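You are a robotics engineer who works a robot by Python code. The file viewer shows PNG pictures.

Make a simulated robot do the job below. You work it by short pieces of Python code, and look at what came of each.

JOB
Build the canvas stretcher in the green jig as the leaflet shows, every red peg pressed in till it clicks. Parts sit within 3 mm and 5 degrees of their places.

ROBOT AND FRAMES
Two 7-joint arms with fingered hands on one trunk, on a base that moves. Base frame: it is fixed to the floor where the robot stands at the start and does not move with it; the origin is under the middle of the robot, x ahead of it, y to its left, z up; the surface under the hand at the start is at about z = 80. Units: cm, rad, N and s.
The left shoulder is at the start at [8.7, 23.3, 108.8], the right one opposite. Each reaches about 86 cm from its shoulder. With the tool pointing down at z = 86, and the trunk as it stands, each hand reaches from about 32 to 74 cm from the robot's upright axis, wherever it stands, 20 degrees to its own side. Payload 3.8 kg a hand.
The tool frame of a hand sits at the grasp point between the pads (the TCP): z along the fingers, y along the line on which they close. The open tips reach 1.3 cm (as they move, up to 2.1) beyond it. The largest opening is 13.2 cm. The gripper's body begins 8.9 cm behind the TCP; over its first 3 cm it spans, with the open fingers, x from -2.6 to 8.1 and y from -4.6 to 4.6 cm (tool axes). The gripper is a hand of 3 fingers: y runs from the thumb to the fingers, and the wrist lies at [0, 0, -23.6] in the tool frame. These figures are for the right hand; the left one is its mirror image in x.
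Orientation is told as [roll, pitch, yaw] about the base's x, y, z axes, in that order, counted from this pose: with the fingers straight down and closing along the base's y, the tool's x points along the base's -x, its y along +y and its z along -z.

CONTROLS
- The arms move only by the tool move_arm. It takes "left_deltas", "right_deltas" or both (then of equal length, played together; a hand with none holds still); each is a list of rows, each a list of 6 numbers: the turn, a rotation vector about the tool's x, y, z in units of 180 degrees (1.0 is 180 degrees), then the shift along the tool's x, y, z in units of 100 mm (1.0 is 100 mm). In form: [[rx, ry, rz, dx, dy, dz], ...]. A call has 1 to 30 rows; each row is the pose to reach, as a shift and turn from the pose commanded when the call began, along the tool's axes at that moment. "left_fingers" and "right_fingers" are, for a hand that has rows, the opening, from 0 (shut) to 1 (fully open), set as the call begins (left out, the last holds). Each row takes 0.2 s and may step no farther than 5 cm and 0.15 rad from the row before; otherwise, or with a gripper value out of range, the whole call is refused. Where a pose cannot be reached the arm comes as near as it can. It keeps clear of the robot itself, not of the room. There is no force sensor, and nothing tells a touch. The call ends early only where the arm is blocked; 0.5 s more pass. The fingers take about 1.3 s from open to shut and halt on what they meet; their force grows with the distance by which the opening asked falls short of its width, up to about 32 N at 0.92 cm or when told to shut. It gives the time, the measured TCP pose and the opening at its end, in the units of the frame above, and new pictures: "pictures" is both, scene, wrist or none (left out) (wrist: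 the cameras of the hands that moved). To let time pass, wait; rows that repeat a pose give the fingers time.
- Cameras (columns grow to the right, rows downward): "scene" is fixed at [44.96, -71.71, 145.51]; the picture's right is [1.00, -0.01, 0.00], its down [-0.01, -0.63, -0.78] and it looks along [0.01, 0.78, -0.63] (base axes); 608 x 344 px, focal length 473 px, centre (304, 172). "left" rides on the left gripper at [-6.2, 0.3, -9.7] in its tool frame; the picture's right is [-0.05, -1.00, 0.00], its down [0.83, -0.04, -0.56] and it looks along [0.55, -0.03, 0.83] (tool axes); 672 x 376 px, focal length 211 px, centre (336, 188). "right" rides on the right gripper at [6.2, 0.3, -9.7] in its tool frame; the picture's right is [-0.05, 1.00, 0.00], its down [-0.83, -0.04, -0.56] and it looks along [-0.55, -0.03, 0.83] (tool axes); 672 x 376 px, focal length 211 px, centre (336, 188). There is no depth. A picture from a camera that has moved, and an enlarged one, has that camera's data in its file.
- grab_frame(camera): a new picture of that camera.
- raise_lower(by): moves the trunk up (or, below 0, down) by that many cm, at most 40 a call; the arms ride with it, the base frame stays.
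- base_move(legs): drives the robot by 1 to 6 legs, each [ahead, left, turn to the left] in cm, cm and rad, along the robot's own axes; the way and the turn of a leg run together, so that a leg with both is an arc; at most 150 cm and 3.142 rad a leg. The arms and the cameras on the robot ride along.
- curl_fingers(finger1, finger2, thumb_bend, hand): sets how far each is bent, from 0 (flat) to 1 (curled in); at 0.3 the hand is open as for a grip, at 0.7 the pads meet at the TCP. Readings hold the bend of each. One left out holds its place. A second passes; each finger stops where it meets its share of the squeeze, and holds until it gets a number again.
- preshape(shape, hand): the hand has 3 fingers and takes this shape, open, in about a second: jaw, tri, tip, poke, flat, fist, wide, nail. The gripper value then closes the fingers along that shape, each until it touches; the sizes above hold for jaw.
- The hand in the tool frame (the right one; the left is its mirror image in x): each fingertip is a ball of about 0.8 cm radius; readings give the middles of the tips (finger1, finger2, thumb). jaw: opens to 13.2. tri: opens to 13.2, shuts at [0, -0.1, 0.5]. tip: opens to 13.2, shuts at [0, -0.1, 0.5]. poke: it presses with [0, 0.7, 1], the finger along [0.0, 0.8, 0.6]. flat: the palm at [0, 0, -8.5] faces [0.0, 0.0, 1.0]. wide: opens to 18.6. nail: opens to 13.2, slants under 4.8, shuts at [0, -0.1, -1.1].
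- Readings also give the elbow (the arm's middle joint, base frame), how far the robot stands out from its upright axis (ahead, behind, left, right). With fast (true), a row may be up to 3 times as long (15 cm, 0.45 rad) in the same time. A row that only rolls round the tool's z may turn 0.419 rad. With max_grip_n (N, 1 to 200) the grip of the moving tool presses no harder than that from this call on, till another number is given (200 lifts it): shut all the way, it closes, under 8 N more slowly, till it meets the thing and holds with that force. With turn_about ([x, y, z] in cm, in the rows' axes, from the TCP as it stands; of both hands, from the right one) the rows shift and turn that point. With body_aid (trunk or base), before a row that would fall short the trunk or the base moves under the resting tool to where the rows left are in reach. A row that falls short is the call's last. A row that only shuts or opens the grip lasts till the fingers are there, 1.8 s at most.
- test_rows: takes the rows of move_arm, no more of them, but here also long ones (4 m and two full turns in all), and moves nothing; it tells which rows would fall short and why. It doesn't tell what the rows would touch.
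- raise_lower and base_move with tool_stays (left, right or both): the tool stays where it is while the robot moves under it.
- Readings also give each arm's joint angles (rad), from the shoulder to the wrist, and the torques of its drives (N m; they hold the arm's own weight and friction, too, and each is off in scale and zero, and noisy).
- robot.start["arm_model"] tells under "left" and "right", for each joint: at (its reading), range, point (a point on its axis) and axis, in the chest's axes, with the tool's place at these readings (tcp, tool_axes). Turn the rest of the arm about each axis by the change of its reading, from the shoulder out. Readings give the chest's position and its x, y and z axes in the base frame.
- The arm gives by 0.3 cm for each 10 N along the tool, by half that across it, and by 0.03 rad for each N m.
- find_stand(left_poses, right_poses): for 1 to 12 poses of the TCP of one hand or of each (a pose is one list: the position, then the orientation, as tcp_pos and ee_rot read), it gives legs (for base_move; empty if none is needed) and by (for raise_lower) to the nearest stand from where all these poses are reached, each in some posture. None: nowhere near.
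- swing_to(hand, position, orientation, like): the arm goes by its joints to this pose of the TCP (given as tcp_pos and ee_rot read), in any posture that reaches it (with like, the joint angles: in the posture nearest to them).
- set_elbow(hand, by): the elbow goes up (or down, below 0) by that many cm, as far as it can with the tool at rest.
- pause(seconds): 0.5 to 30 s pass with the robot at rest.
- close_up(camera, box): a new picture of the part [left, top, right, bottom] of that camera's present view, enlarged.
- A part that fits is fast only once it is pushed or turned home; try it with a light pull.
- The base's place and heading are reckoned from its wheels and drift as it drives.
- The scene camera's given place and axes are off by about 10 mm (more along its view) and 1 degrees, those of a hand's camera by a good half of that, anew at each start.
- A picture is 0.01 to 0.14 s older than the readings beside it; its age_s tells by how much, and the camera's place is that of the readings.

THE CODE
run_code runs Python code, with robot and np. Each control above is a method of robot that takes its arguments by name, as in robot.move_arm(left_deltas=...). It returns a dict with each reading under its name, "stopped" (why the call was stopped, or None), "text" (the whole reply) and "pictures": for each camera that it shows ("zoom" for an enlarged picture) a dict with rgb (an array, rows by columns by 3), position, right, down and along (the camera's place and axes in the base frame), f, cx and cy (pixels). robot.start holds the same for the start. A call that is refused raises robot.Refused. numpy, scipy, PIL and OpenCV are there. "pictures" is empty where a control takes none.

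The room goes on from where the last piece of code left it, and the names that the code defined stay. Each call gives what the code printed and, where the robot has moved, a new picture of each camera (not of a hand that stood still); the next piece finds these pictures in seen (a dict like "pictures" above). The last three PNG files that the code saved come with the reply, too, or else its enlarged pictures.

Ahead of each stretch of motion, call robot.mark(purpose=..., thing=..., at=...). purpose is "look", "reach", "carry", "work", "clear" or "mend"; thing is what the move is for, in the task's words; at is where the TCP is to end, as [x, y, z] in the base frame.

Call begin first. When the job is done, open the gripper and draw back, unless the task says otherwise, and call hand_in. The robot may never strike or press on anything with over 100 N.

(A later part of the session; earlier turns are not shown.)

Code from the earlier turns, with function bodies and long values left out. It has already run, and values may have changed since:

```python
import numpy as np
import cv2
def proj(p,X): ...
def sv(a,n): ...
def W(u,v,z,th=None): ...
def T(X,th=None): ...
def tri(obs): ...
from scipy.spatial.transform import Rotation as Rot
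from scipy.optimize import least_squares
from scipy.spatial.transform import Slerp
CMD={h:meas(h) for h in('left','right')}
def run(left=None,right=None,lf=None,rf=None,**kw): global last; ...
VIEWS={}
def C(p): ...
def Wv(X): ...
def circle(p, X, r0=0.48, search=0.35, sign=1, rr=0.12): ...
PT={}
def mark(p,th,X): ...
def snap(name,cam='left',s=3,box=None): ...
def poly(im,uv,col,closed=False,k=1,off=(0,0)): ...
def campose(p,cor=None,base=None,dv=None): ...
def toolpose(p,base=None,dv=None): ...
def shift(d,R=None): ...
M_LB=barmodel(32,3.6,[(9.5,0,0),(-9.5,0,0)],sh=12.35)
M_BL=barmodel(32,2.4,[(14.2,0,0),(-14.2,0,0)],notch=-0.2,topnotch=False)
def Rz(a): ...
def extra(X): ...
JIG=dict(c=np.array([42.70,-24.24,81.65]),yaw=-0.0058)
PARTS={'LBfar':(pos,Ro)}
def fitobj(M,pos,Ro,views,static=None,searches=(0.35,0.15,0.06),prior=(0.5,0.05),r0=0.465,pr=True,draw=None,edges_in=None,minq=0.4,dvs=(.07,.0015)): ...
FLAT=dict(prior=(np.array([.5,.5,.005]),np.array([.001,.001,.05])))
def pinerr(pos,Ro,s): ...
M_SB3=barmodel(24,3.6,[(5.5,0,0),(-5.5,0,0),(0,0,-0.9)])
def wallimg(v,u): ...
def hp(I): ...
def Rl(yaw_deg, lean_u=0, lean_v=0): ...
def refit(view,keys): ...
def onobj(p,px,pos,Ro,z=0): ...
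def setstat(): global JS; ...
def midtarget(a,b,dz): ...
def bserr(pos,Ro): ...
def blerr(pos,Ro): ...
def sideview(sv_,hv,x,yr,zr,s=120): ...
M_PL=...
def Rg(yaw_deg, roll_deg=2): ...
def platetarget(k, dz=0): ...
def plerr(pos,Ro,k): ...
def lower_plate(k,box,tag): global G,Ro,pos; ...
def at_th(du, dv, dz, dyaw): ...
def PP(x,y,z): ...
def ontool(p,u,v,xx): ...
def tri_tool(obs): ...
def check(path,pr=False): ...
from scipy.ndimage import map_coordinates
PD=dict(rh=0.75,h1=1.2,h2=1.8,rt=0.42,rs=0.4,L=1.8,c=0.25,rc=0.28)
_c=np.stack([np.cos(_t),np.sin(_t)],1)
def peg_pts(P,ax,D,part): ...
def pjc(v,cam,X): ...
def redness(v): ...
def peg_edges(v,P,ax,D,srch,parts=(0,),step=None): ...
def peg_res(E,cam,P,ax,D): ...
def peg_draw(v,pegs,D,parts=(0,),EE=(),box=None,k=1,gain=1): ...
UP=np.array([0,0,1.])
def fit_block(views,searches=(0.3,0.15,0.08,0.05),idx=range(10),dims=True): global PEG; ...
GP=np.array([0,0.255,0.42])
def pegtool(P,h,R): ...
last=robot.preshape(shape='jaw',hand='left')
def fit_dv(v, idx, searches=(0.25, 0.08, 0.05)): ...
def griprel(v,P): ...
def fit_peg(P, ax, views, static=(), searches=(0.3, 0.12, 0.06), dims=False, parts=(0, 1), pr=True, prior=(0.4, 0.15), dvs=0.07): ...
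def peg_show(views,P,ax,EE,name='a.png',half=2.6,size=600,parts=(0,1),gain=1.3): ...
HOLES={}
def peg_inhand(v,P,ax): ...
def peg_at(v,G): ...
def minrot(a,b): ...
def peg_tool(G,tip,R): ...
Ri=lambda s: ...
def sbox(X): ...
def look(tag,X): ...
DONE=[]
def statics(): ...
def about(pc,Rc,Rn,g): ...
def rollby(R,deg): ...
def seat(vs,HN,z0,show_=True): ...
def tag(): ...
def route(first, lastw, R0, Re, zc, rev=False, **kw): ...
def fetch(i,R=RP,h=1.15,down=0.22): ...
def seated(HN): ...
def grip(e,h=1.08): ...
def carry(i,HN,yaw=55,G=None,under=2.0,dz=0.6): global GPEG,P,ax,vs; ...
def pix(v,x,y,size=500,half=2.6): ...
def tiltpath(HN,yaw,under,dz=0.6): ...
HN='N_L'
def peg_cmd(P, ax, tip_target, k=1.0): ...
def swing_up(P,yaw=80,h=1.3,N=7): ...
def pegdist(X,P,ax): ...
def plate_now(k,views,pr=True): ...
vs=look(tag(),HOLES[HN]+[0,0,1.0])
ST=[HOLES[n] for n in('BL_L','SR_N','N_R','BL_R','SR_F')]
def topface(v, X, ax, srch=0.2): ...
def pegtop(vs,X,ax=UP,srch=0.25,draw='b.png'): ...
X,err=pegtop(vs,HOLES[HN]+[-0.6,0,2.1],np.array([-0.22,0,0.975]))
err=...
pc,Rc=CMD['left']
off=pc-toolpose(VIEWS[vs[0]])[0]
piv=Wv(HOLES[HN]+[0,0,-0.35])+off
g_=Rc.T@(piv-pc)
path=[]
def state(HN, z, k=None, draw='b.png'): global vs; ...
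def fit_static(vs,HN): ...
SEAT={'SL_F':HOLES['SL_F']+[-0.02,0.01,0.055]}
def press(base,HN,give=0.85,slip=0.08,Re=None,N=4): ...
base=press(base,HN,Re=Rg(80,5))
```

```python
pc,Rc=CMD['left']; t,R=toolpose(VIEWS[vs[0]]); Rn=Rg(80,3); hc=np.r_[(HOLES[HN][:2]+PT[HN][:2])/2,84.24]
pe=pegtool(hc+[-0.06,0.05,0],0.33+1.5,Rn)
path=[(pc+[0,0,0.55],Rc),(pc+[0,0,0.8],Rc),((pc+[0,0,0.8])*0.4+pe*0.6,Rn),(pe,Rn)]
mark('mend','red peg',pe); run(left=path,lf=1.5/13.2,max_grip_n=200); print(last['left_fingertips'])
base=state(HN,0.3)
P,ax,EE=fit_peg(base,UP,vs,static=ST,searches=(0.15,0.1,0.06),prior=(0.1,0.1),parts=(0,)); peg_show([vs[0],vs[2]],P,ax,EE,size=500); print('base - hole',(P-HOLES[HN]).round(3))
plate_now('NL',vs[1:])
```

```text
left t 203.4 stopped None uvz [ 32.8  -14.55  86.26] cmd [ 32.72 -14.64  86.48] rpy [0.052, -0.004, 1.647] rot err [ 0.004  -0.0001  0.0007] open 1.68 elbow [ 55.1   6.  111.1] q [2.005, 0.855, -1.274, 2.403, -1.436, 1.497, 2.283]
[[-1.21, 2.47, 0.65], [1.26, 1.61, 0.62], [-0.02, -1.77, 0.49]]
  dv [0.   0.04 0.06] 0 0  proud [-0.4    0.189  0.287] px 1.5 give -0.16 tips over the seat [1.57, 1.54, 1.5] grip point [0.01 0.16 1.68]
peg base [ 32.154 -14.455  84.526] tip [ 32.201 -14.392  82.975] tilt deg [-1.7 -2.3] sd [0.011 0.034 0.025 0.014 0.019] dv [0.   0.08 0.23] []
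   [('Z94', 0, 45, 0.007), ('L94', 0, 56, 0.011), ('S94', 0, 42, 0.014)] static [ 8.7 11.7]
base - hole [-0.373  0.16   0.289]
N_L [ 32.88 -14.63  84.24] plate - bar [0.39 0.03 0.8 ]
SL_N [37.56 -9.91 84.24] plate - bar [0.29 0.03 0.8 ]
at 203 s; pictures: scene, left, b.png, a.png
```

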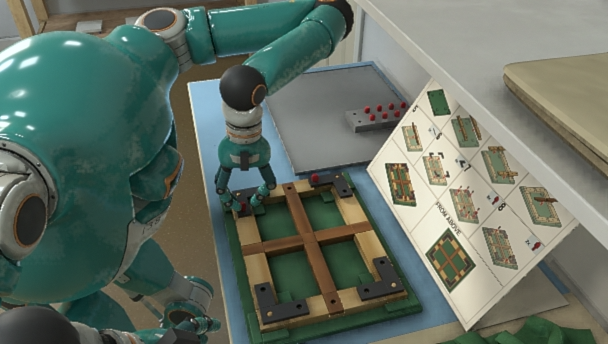

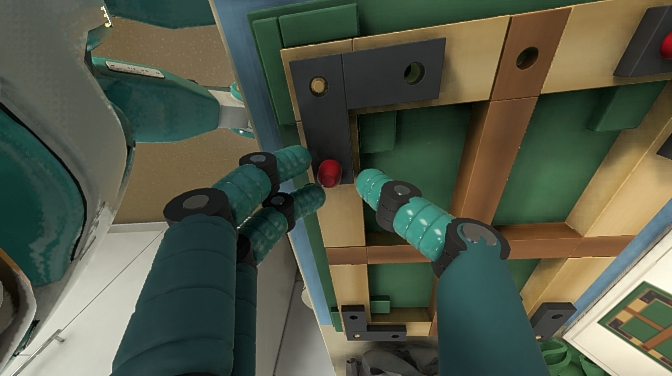

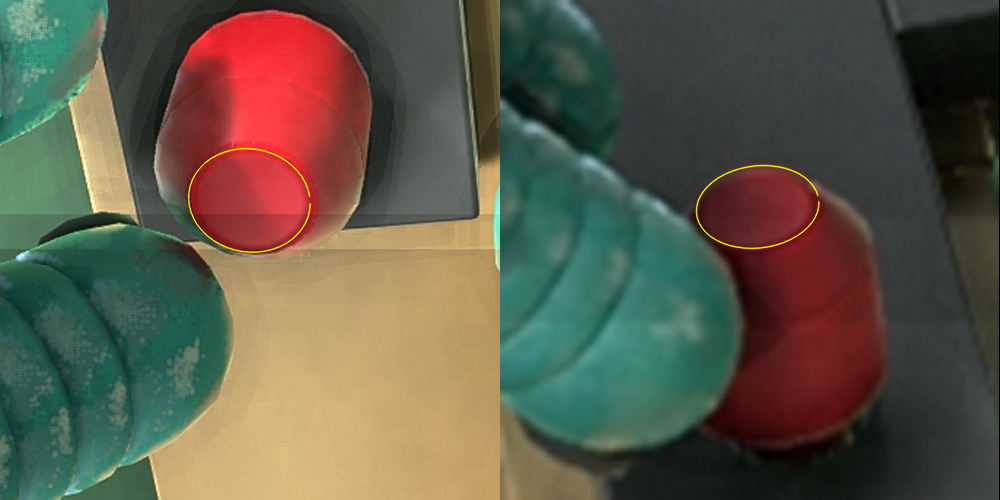

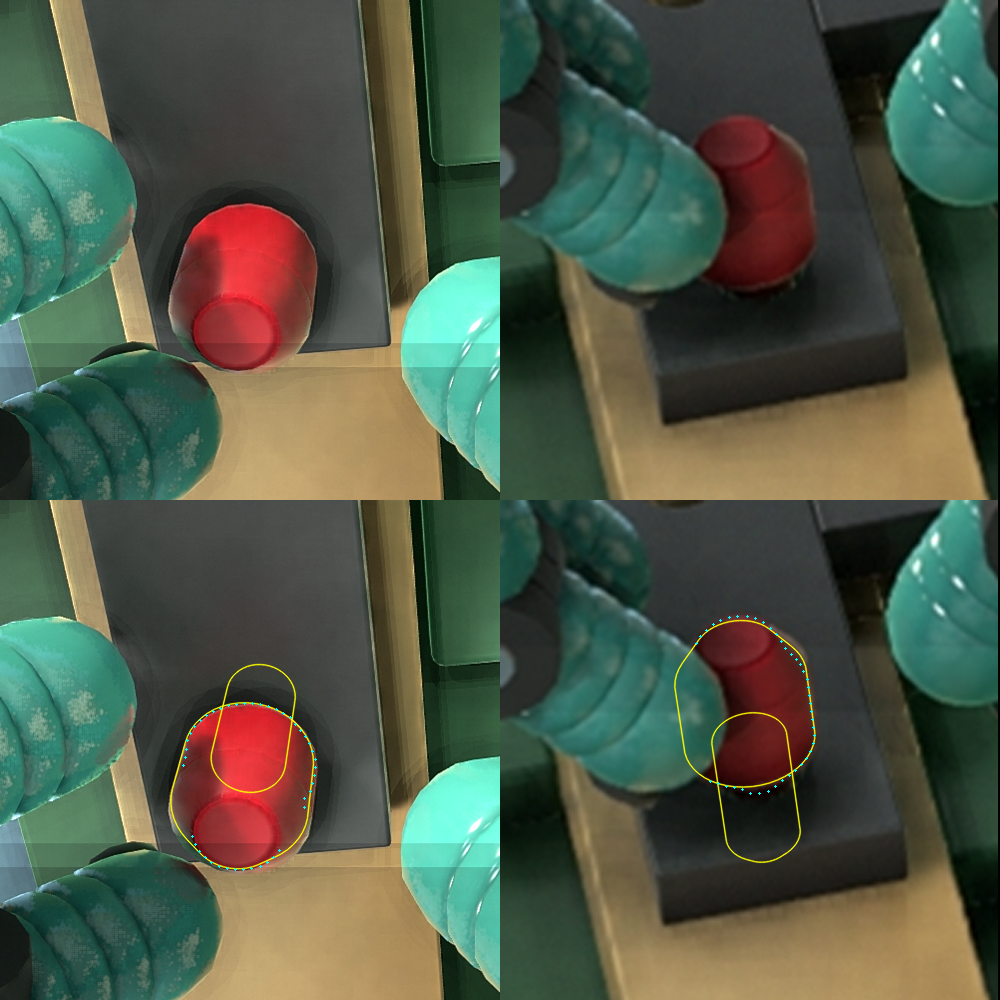

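```python
snap('SJ2','scene',6,[210,160,440,344])
a,b=VIEWS['SJ']['rgb'],VIEWS['SJ2']['rgb']; sv(b,'a.png')
ga,gb=[cv2.cvtColor(x,cv2.COLOR_RGB2GRAY) for x in(a,b)]; sv(np.dstack([ga,gb,gb]),'b.png')
```

```text
at 203 s; pictures: a.png, b.png
```

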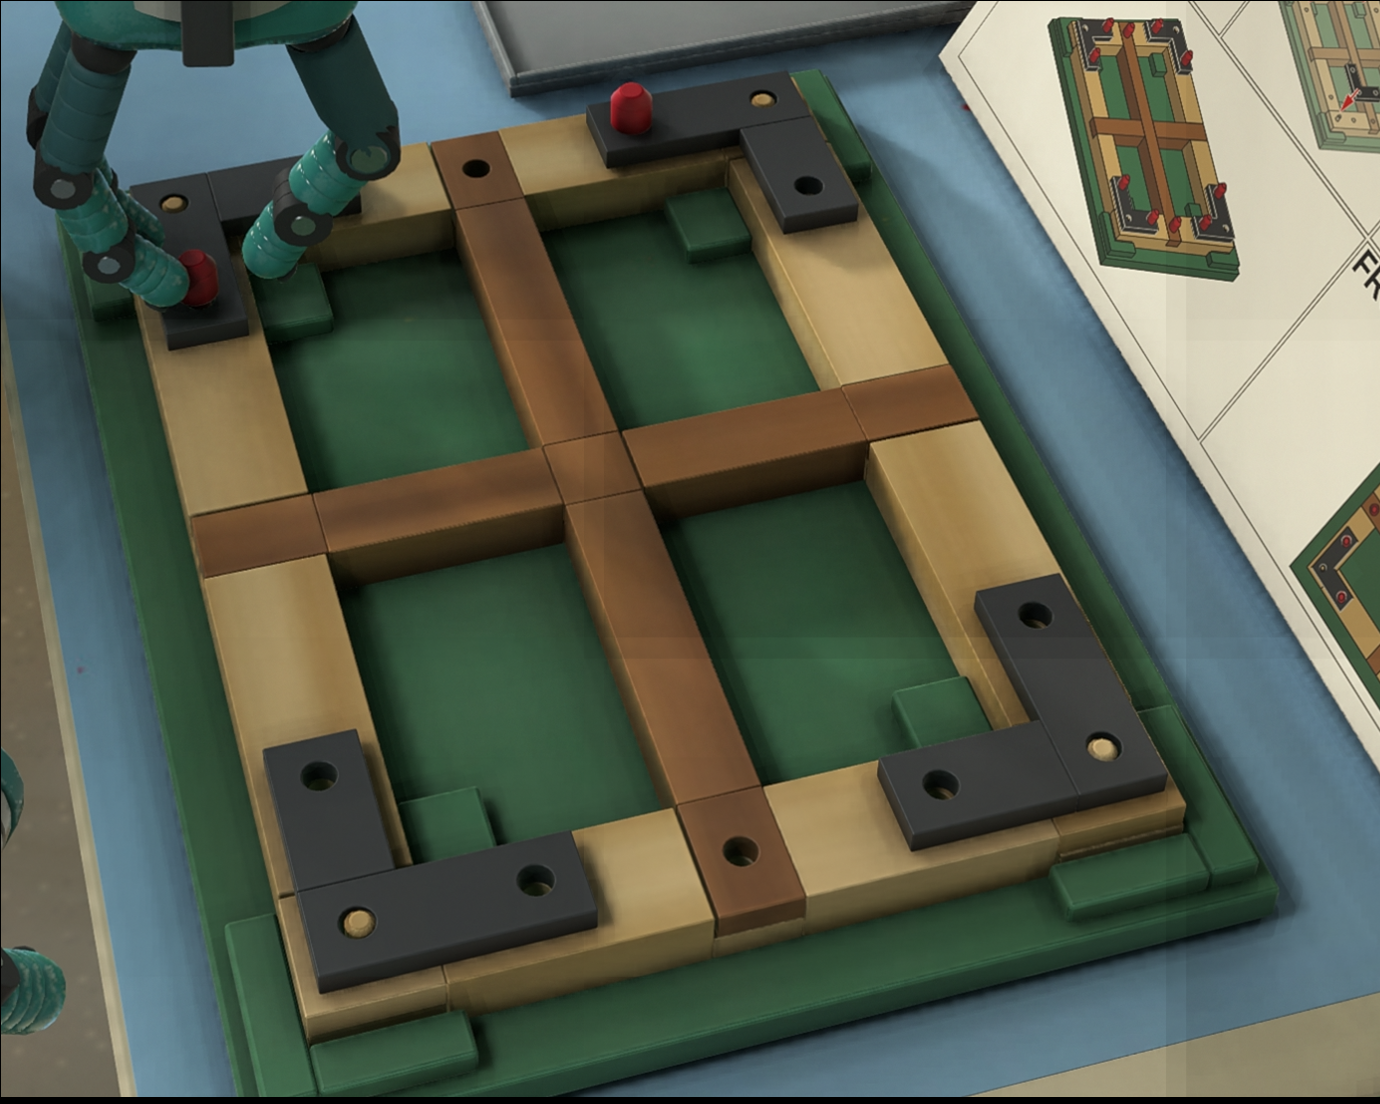

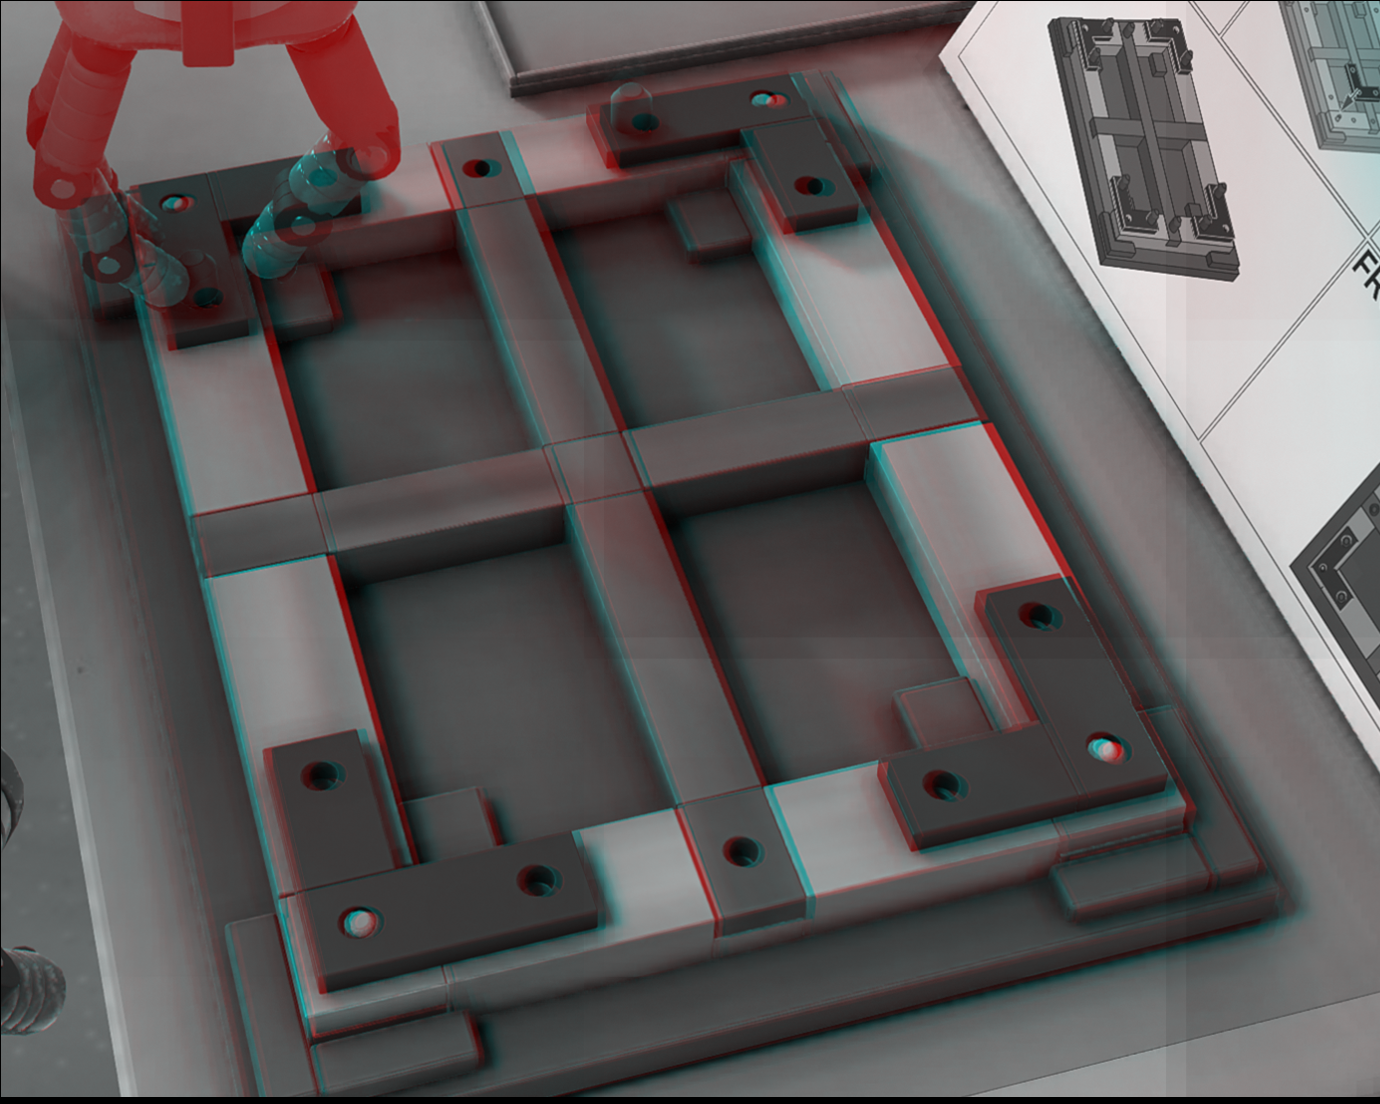

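```python
print(JIG, FLAT, M_BL['holes'], M_LB['holes'], M_SB3['holes'])
def survey(v,guess=(0,0,0),keys=('FL','FR','NL','NR'),pr=True):
    for k in keys:
        pp,RR=PARTS['P'+k]; old=pp.copy()
        pp,RR=fitobj(M_PL,np.r_[pp[:2],84.24]+guess,Rz(np.arctan2(RR[1,0],RR[0,0])),[v],searches=(0.3,0.15,0.06),r0=0.47,pr=pr,**FLAT); PARTS['P'+k]=(pp,RR); print(k,'moved',(pp-old).round(2))
OLDH=dict(HOLES); OLDP=dict(PARTS)
PARTS['PNL']=(np.array([32.52,-9.95,84.24]),Rz(0.0))
survey('SJ2',np.array([-0.27,0.1,0]))
pp,RR=PARTS['BL']; PARTS['BL']=fitobj(M_BL,np.r_[pp[:2],83.44]+[-0.25,0.1,0],Rz(np.arctan2(RR[1,0],RR[0,0])),['SJ2'],searches=(0.3,0.15,0.06),draw=['a.png'],**FLAT); print((PARTS['BL'][0]-pp).round(2))
snap('L95'); print(VIEWS['L95']['tips'])
```

```text
{'c': array([ 42.7 , -24.24,  81.65]), 'yaw': -0.0058} {'prior': (array([0.5  , 0.5  , 0.005]), array([0.001, 0.001, 0.05 ]))} [[ 14.2   0.    0. ]
 [-14.2   0.    0. ]] [[ 9.5  0.   0. ]
 [-9.5  0.   0. ]] [[ 5.5  0.   0. ]
 [-5.5  0.   0. ]
 [ 0.   0.  -0.9]]
fit pos [52.585 -9.865 84.24 ] rpy [ 0.     -0.0003 -1.5704] sd [0.01  0.011 0.005 0.001 0.001 0.003]
  holes [('SJ2', 0.0, 0.0, 0.4), ('SJ2', 4.7, 0.0, 0.7)] edges [('SJ2', 43, 0.34)] static 0 [] dv []
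FL moved [-0.43  0.19  0.  ]
fit pos [ 52.673 -38.261  84.24 ] rpy [-0.0001 -0.0002 -3.14  ] sd [0.006 0.007 0.005 0.001 0.001 0.001]
  holes [('SJ2', 0.0, 0.0, 1.0), ('SJ2', 4.7, 0.0, 0.8), ('SJ2', 0.0, -4.7, 0.6)] edges [('SJ2', 44, 0.15)] static 0 [] dv []
FR moved [-0.22  0.18  0.  ]
fit pos [32.154 -9.902 84.24 ] rpy [0.     0.     0.0091] sd [0.01  0.014 0.005 0.001 0.001 0.005]
  holes [('SJ2', 0.0, 0.0, 0.4)] edges [('SJ2', 22, 0.21)] static 0 [] dv []
NL moved [-0.37  0.05  0.  ]
fit pos [ 32.133 -38.321  84.24 ] rpy [0.     0.0001 1.5747] sd [0.005 0.007 0.005 0.001 0.001 0.002]
  holes [('SJ2', 0.0, 0.0, 0.6), ('SJ2', 4.7, 0.0, 0.2), ('SJ2', 0.0, -4.7, 0.8)] edges [('SJ2', 45, 0.33)] static 0 [] dv []
NR moved [-0.2   0.05 -0.  ]
fit pos [ 42.398 -24.12   83.44 ] rpy [-0.      0.      1.5718] sd [0.004 0.009 0.005 0.001 0.001 0.   ]
  holes [('SJ2', 14.2, 0.0, 0.5), ('SJ2', -14.2, 0.0, 0.3)] edges [('SJ2', 117, 0.18)] static 0 [] dv []
[-0.27  0.08  0.01]
[[-1.21  2.47  0.65]
 [ 1.26  1.61  0.62]
 [-0.02 -1.77  0.49]]
at 203 s; pictures: a.png
```

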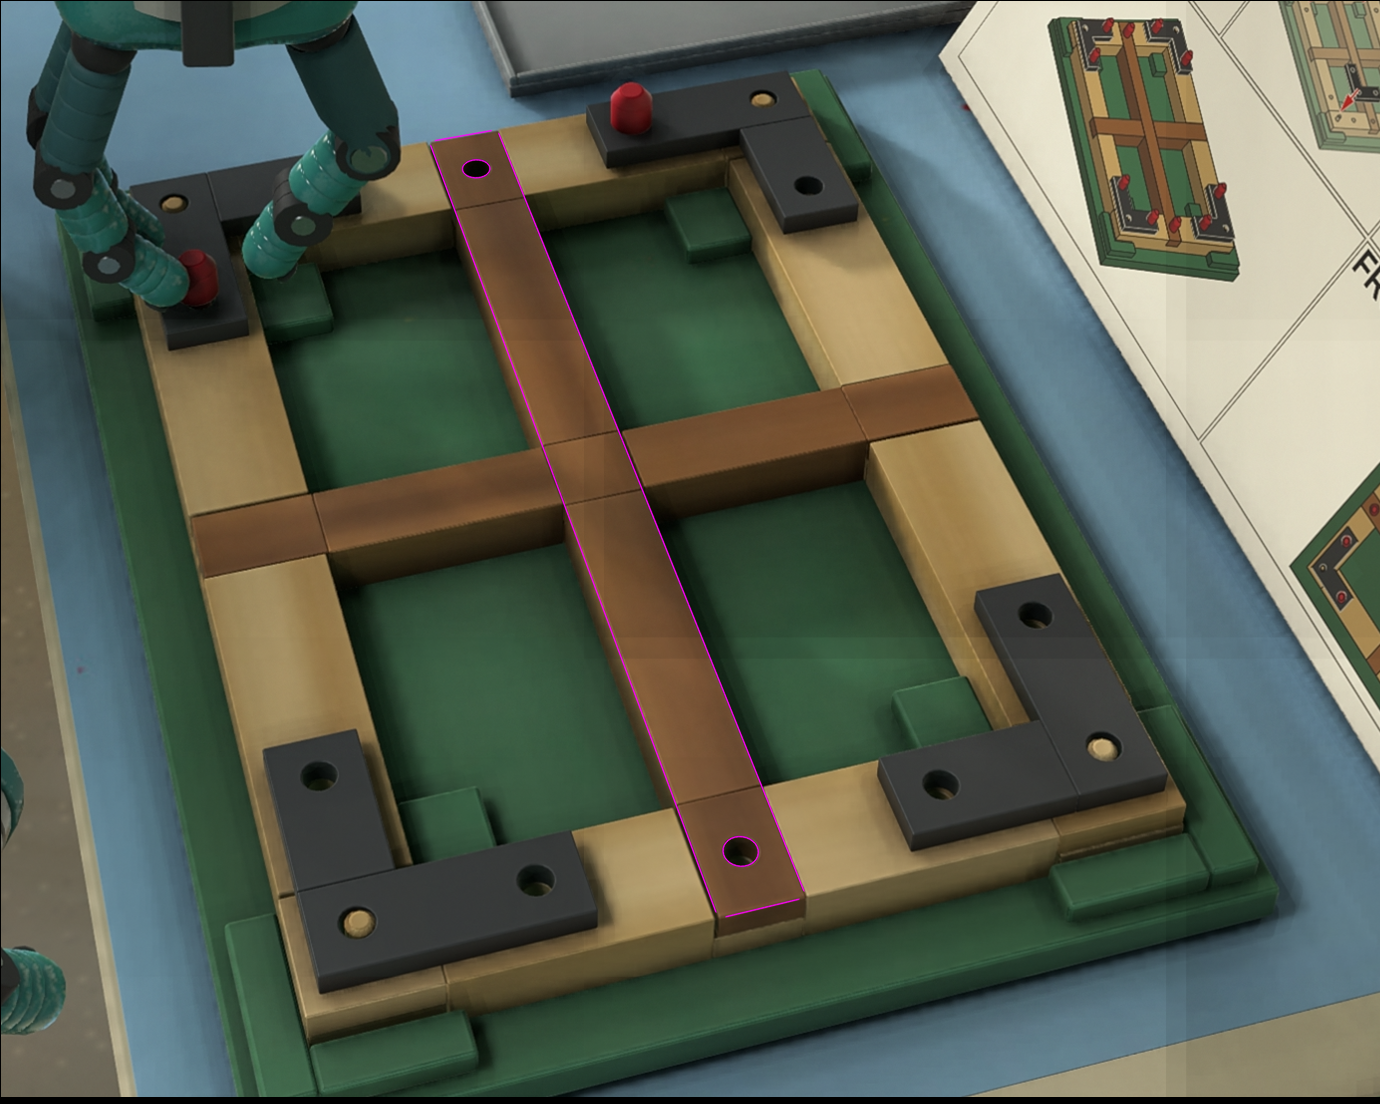

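```python
HP={'F_L':('FL',1),'SL_F':('FL',2),'SR_F':('FR',1),'F_R':('FR',2),'SL_N':('NL',1),'N_L':('NL',2),'N_R':('NR',1),'SR_N':('NR',2)}
def holes_update():
    for n,(k,j) in HP.items(): pp,RR=PARTS['P'+k]; HOLES[n]=np.r_[(pp+RR@M_PL['holes'][j])[:2],84.24]
    pp,RR=PARTS['BL']; a,b=pp+RR@[14.2,0,0],pp+RR@[-14.2,0,0]
    if a[1]<b[1]: a,b=b,a
    HOLES['BL_L'],HOLES['BL_R']=np.r_[a[:2],83.44],np.r_[b[:2],83.44]
    for n in HOLES: PT[n]=np.r_[HOLES[n][:2],83.44]
    for n in SEAT: SEAT[n]=HOLES[n]+[-0.02,0.01,0.055]
holes_update()
for n in HOLES: print(n,HOLES[n].round(2),(HOLES[n]-OLDH[n]).round(2))
GP=np.array([0,0.27,0.42])
vs=['Z94','L94','S94']; fit_static(vs,HN); X,err=pegtop(vs,HOLES[HN]+[0,0,1.68],draw=None); base=X-[0,0,1.385]; print((base-HOLES[HN]).round(3),err)
e=griprel(vs[0],base)
path=[shift((-e[0],-e[1],0)),shift((-e[0],-e[1],0)),shift((-e[0],-e[1],-0.08))]
mark('work','red peg',path[-1][0]); run(left=path,lf=0.06/13.2); print(last['left_fingertips'])
base=state(HN,0.3)
```

```text
F_L [ 52.59 -14.57  84.24] [-0.38  0.19 -0.  ]
SL_F [47.89 -9.87 84.24] [-0.43  0.14 -0.  ]
F_R [ 52.67 -33.56  84.24] [-0.25  0.18 -0.  ]
SR_F [ 47.97 -38.27  84.24] [-0.22  0.14 -0.  ]
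N_L [ 32.2  -14.6   84.24] [-0.68  0.03  0.  ]
SL_N [36.85 -9.86 84.24] [-0.71  0.06  0.  ]
N_R [ 32.11 -33.62  84.24] [-0.23  0.05  0.  ]
SR_N [ 36.83 -38.3   84.24] [-0.2   0.08 -0.  ]
BL_L [42.38 -9.92 83.44] [-0.41  0.08  0.  ]
BL_R [ 42.41 -38.32  83.44] [-0.14  0.08  0.  ]
  dv [-0.01 -0.04  0.15] 5 0  [-0.087  0.093  0.362] 0.8
grip point - peg base [ 0.39 -0.03  1.4 ] tips [[-1.58, 1.55, 1.29], [-1.16, -1.03, 1.27], [2.39, -0.36, 1.23]] radial [2.21, 1.55, 2.42]
left t 204.5 stopped None uvz [ 32.34 -14.64  86.33] cmd [ 32.33 -14.61  86.4 ] rpy [0.052, -0.002, 1.647] rot err [ 0.002  -0.0002  0.0007] open 0.01 elbow [ 55.1   5.6 110.8] q [2.009, 0.843, -1.272, 2.409, -1.436, 1.497, 2.299]
[[-1.21, 0.68, 0.58], [1.12, 0.52, 0.62], [-0.01, -1.01, 0.42]]
  dv [-0.02 -0.02  0.08] 5 0  proud [-0.053  0.073  0.354] px 1.2 give 0.01 tips over the seat [1.63, 1.58, 1.7] grip point [-0.16 -0.    1.77]
at 205 s; pictures: scene, left, b.png
```

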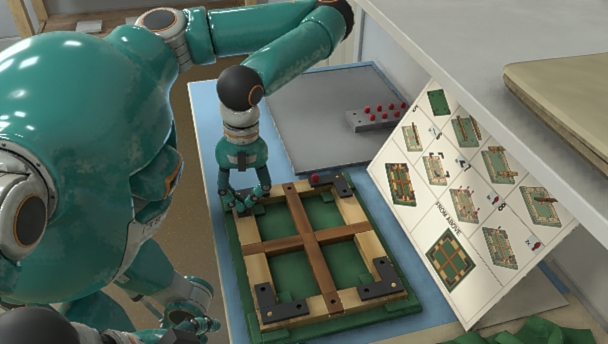

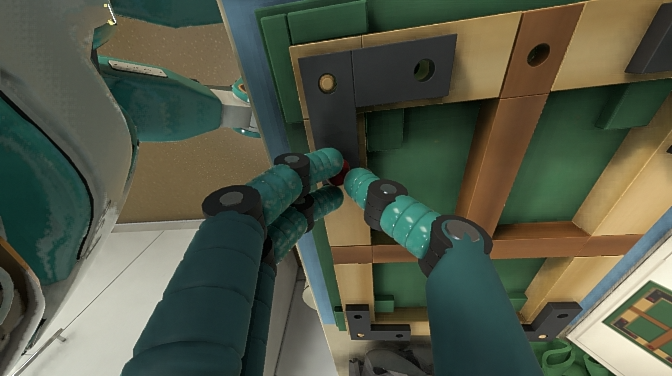

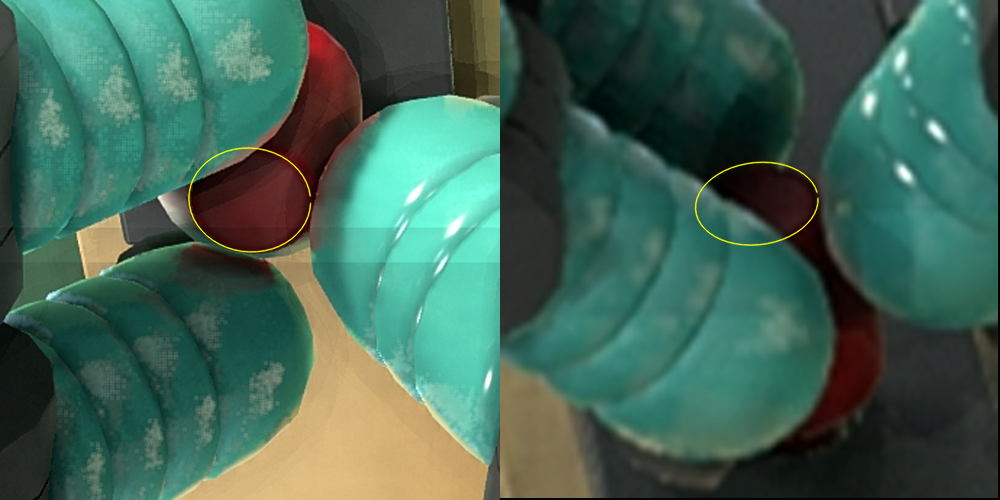

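```python
path=[shift((0.03,0.02,-h)) for h in(0.35,0.75,1.1,1.35)]
mark('work','red peg',path[-1][0]); run(left=path); print(last['left_fingertips'],np.round(last['left_joint torques'],1))
base=state(HN,0.05)
```

```text
left t 205.5 stopped None uvz [ 32.41 -14.69  85.96] cmd [ 32.36 -14.59  85.05] rpy [0.05, 0.002, 1.648] rot err [-0.0018 -0.0025  0.0017] open 0.03 elbow [ 55.1   5.6 110.3] q [1.995, 0.843, -1.281, 2.407, -1.459, 1.494, 2.293]
[[-1.25, 0.73, 0.48], [1.27, 0.42, 0.41], [-0.05, -0.8, 0.41]] [ 5.8  1.6 -1.  -0.8 -0.5 -0.2  0. ]
  dv [ 0.05 -0.03 -0.06] 5 0  proud [-0.105  0.051  0.081] px 4.8 give 0.85 tips over the seat [1.21, 1.27, 1.21] grip point [-0.03 -0.08  1.25]
at 206 s; pictures: scene, left, b.png
```

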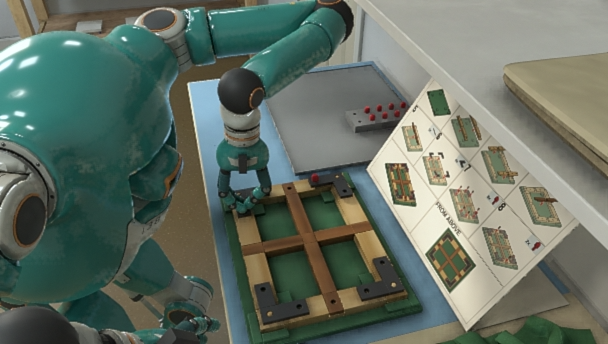

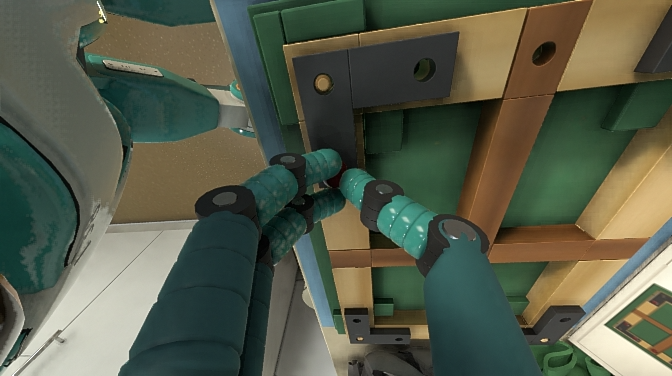

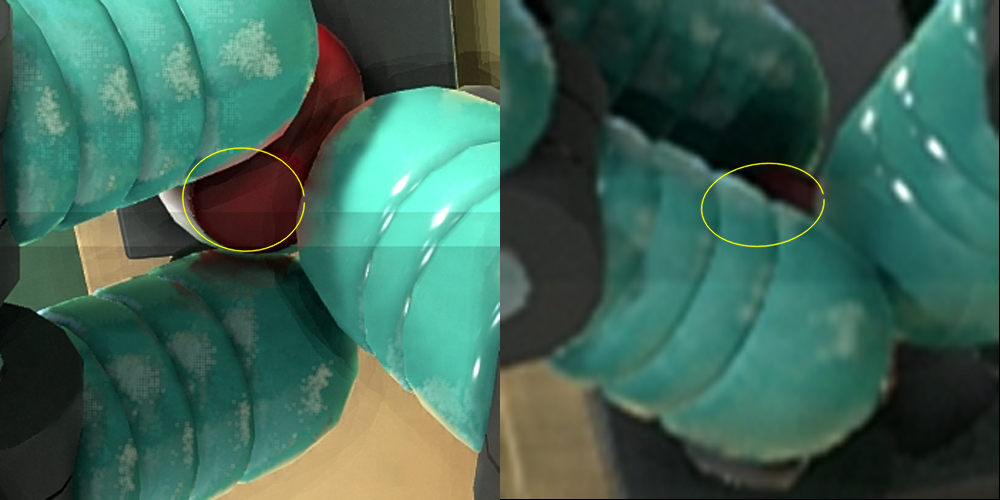

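```python
def pull(HN,k,lift=0.33):
    global vs
    t,R=toolpose(VIEWS[vs[0]]); g=(t-CMD['left'][0])[2]+lift; v0=vs
    path=[shift((0,0,g*0.55)),shift((0,0,g))]
    mark('work','red peg',path[-1][0]); run(left=path)
    base=state(HN,0.15)
    M,key=(M_PL,'P'+k) if k!='BL' else (M_BL,'BL'); p_,R_=PARTS[key]
    z=[]
    for w in(v0,vs):
        pp,RR=fitobj(M,p_,R_,[w[2]],searches=(0.25,0.1,0.06),r0=0.47,prior=((0.01,0.01,0.3),(0.03,0.03,0.001)),pr=False); z.append((pp+RR@(R_.T@(HOLES[HN]-p_))-HOLES[HN])[2])
    print('the part under the peg rose by',round(z[1]-z[0],3),np.round(z,3))
    sv(cv2.resize(np.hstack([VIEWS[w[2]]['rgb'][150:550,80:500] for w in(v0,vs)]),None,fx=1.5,fy=1.5,interpolation=cv2.INTER_CUBIC),'a.png')
pull(HN,'NL')
```

```text
left t 206.3 stopped None uvz [ 32.6  -14.7   86.04] cmd [ 32.36 -14.59  86.23] rpy [0.052, -0.002, 1.647] rot err [ 0.002  -0.0002  0.0007] open 0.0 elbow [ 54.9   5.8 110.5] q [1.998, 0.845, -1.276, 2.407, -1.447, 1.497, 2.293]
  dv [-0.06  0.01  0.08] 5 0  proud [-0.175  0.119  0.106] px 8.6 give -0.11 tips over the seat [1.45, 1.49, 1.44] grip point [ 0.05 -0.02  1.48]
the part under the peg rose by 0.017 [-0.006  0.011]
at 206 s; pictures: scene, b.png, a.png
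```

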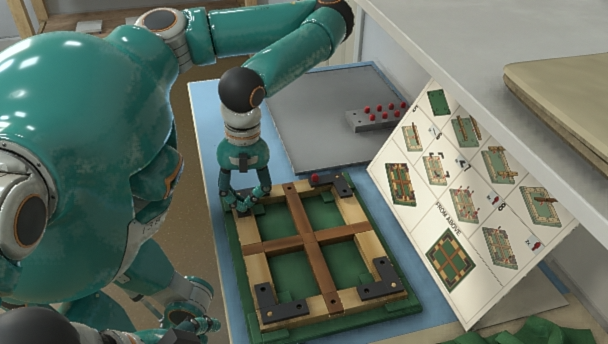

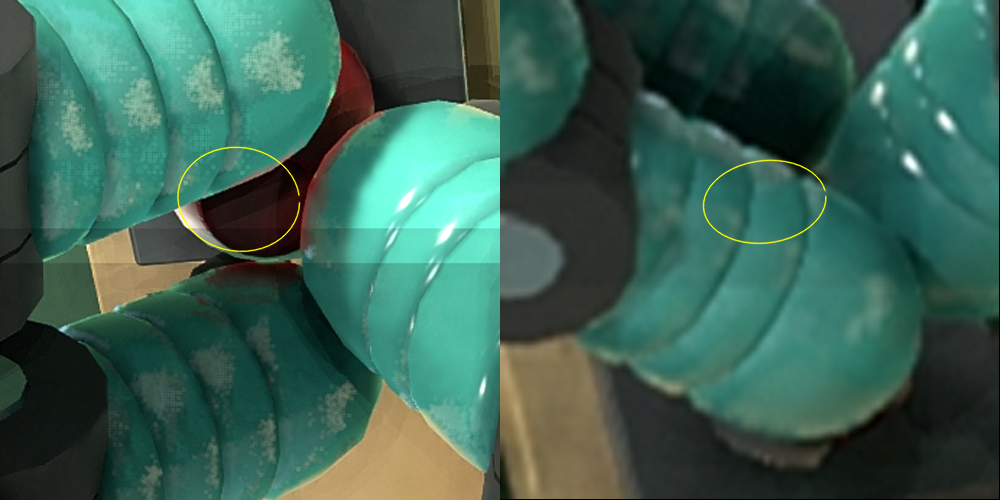

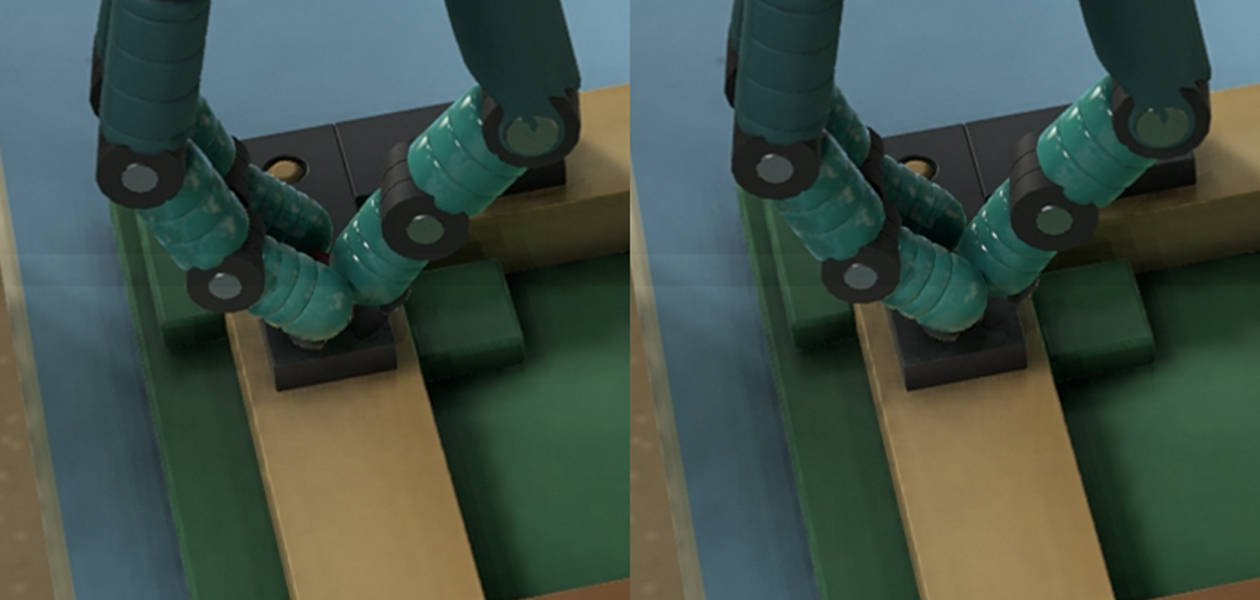

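```python
path=[shift((-0.03,0.02,0.0)),shift((-0.06,0.04,-0.2)),shift((-0.08,0.05,-0.45))]
mark('work','red peg',path[-1][0]); run(left=path,lf=1.5/13.2); print(last['left_fingertips'])
base=state(HN,0.03)
P,ax,EE=fit_peg(HOLES[HN]+[0,0,0.06],UP,vs,static=[HOLES[n] for n in HOLES if n not in DONE+[HN]],searches=(0.15,0.1,0.06),prior=(0.1,0.03),parts=(0,)); peg_show([vs[0],vs[2]],P,ax,EE,size=500); print('base - hole',(P-HOLES[HN]).round(3))
```

```text
left t 207.8 stopped None uvz [ 32.4 -14.7  85.8] cmd [ 32.28 -14.54  85.78] rpy [0.052, -0.004, 1.647] rot err [ 0.004  -0.0001  0.0007] open 1.69 elbow [ 55.2   5.8 110.5] q [1.991, 0.838, -1.285, 2.41, -1.463, 1.496, 2.302]
[[-1.23, 1.63, 0.48], [1.19, 1.6, 0.47], [-0.02, -1.63, 0.38]]
  dv [-0.04  0.07 -0.1 ] 5 0  proud [-0.063  0.036  0.085] px 0.9 give -0.08 tips over the seat [1.07, 1.07, 0.99] grip point [-0.1   0.03  1.05]
peg base [ 32.139 -14.55   84.298] tip [ 32.143 -14.493  82.747] tilt deg [-0.1 -2.1] sd [0.009 0.011 0.008 0.014 0.014] dv [-0.03  0.07 -0.11] []
   [('Z98', 0, 32, 0.006), ('L98', 0, 38, 0.012), ('S98', 0, 59, 0.017)] static [1.6 2.6 0.6 1.1 2. ]
base - hole [-0.057  0.051  0.058]
at 208 s; pictures: scene, left, b.png, a.png
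```

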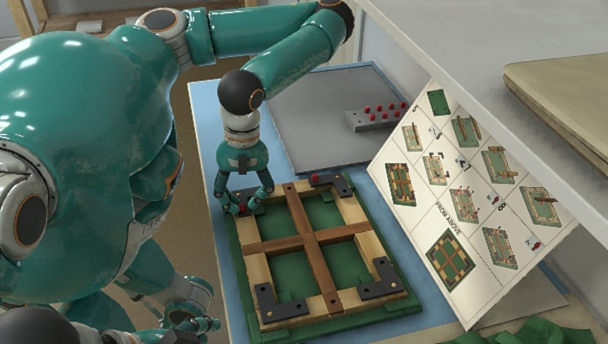

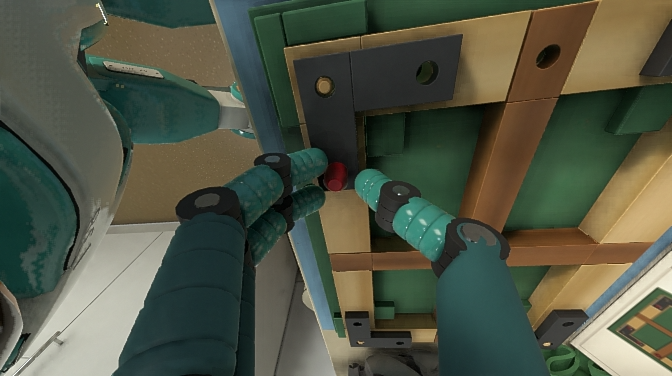

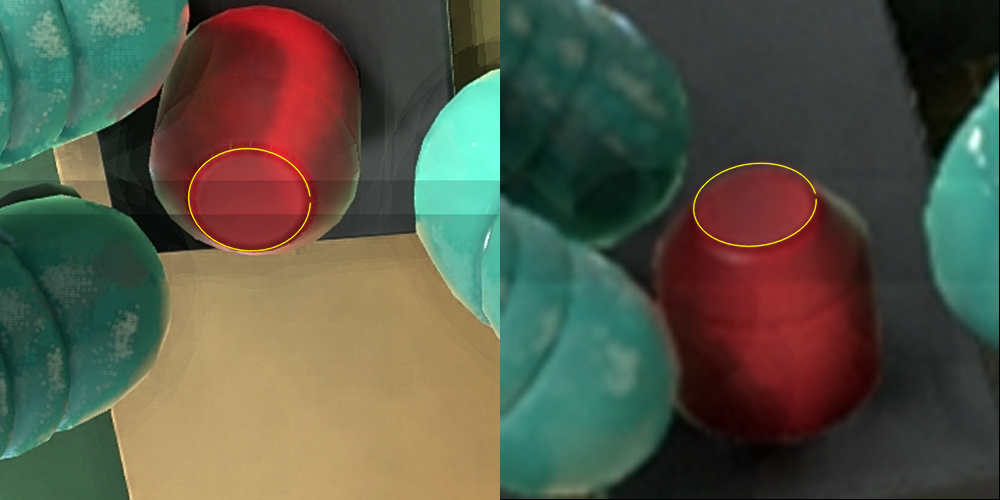

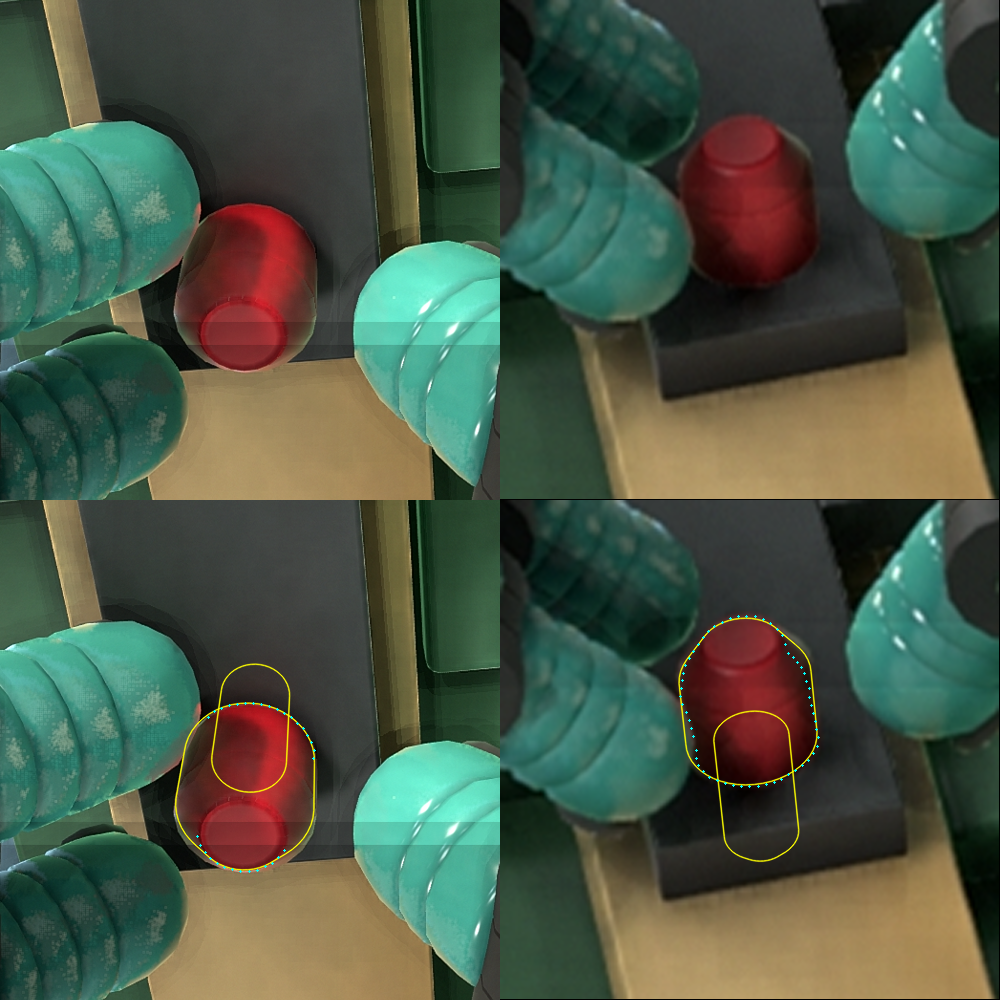

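```python
v0=vs
path=[shift((0.03,0,-0.12))]*3+[shift((0.03,0,0.15)),shift((0.03,0,0.33))]
mark('work','red peg',path[-1][0]); run(left=path,lf=0.2/13.2); print(last['left_fingertips'])
base=state(HN,0.15)
def rose(HN,k,v0,vs):
    M,key=(M_PL,'P'+k) if k!='BL' else (M_BL,'BL'); p_,R_=PARTS[key]; z=[]
    for w in(v0,vs):
        pp,RR=fitobj(M,p_,R_,[w[2]],searches=(0.25,0.1,0.06),r0=0.47,prior=((0.01,0.01,0.3),(0.03,0.03,0.001)),pr=False); z.append((pp+RR@(R_.T@(HOLES[HN]-p_))-HOLES[HN])[2])
    print('the part under the peg rose by',round(z[1]-z[0],3),np.round(z,3))
    sv(cv2.resize(np.hstack([VIEWS[w[2]]['rgb'][150:550,80:500] for w in(v0,vs)]),None,fx=1.5,fy=1.5,interpolation=cv2.INTER_CUBIC),'a.png')
rose(HN,'NL',v0,vs)
```

```text
left t 209.3 stopped None uvz [ 32.57 -14.64  85.92] cmd [ 32.31 -14.54  86.11] rpy [0.052, -0.004, 1.648] rot err [ 0.004  -0.0001  0.0017] open 0.17 elbow [ 55.3   5.8 110.4] q [1.995, 0.843, -1.278, 2.41, -1.454, 1.499, 2.299]
[[-1.19, -0.47, -0.17], [1.27, 0.2, 0.13], [0.05, 0.01, -0.12]]
  dv [ 0.19 -0.01 -0.  ] 3 0  proud [-0.022 -0.008  0.35 ] px 9.9 give -0.19 tips over the seat [1.83, 1.55, 1.8] grip point [ 0.26 -0.04  1.27]
the part under the peg rose by 0.098 [0.029 0.127]
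at 209 s; pictures: scene, left, b.png, a.png
```

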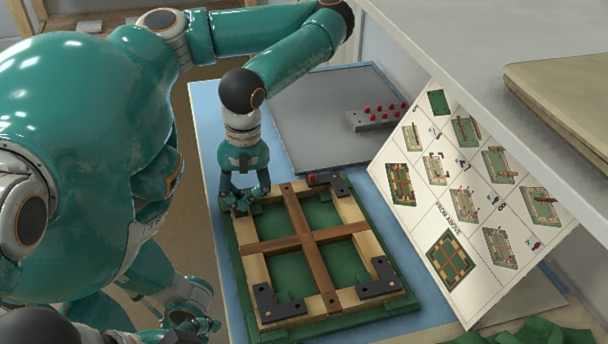

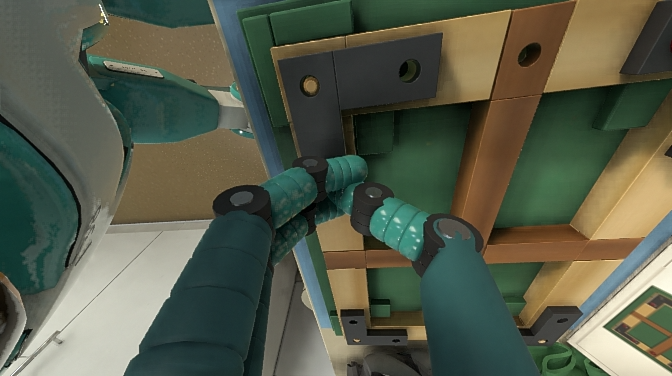

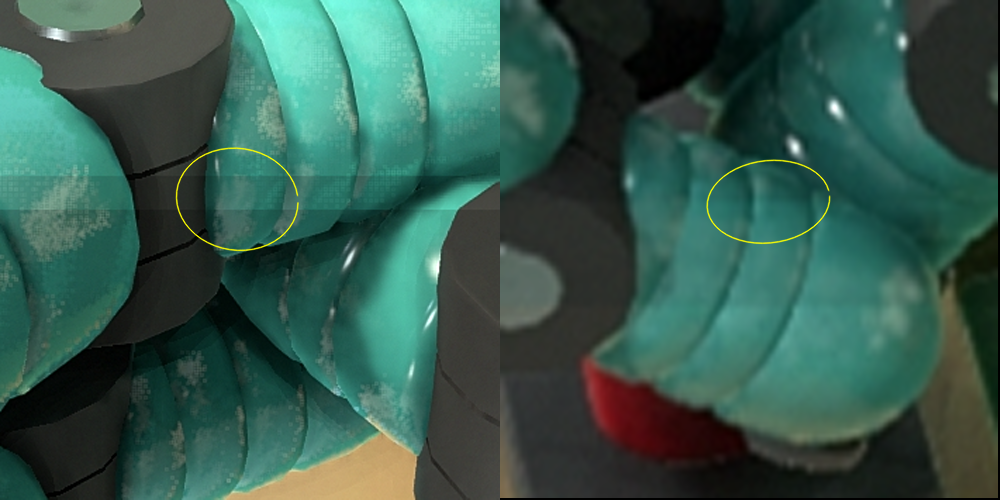

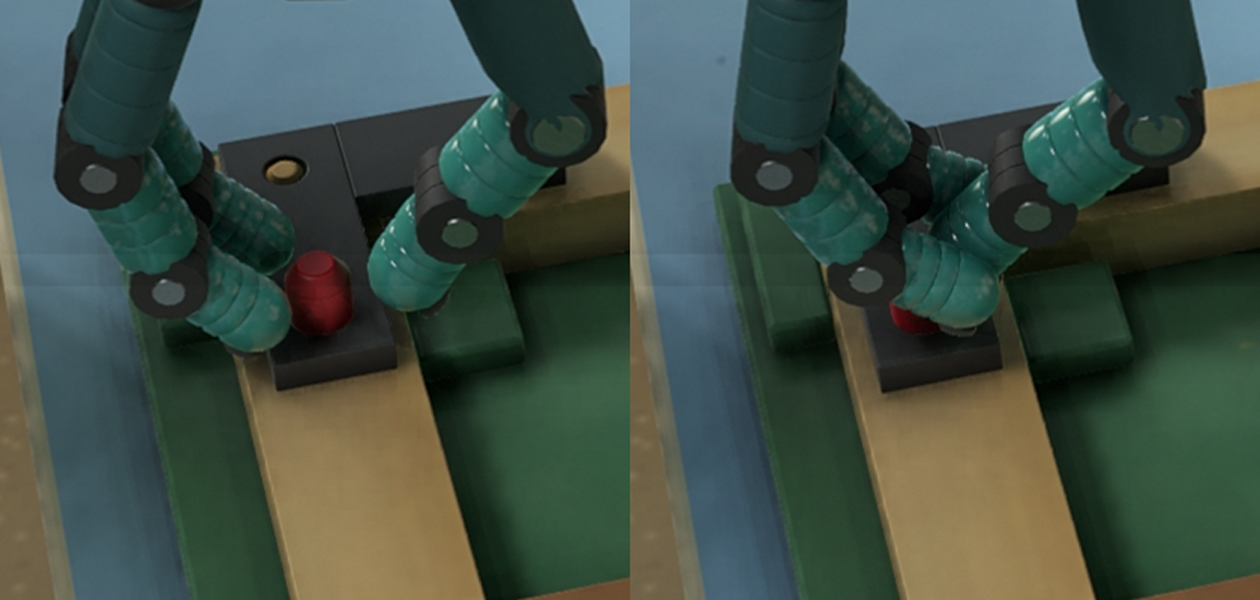

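```python
path=[shift((0.02,0,0.5)),shift((0.05,0,1.2)),shift((0.1,0.05,2.0))]
mark('clear','red peg',path[-1][0]); run(left=path,max_grip_n=6); print(last['left_fingertips'])
snap('SJ3','scene',6,[210,160,440,344]); snap('L100')
a,b=VIEWS['SJ2']['rgb'],VIEWS['SJ3']['rgb']; sv(b,'a.png')
ga,gb=[cv2.cvtColor(x,cv2.COLOR_RGB2GRAY) for x in(a,b)]; sv(np.dstack([ga,gb,gb]),'b.png')
```

```text
left t 210.4 stopped None uvz [ 32.41 -14.7   87.95] cmd [ 32.41 -14.49  88.11] rpy [0.052, -0.004, 1.647] rot err [ 0.004  -0.0001  0.0007] open 0.0 elbow [ 55.2   6.1 111.6] q [2.03, 0.857, -1.234, 2.403, -1.384, 1.517, 2.29]
[[-1.22, -0.31, 0.1], [1.14, 0.34, 0.34], [0.03, -0.15, 0.09]]
at 210 s; pictures: scene, left, a.png, b.png
```

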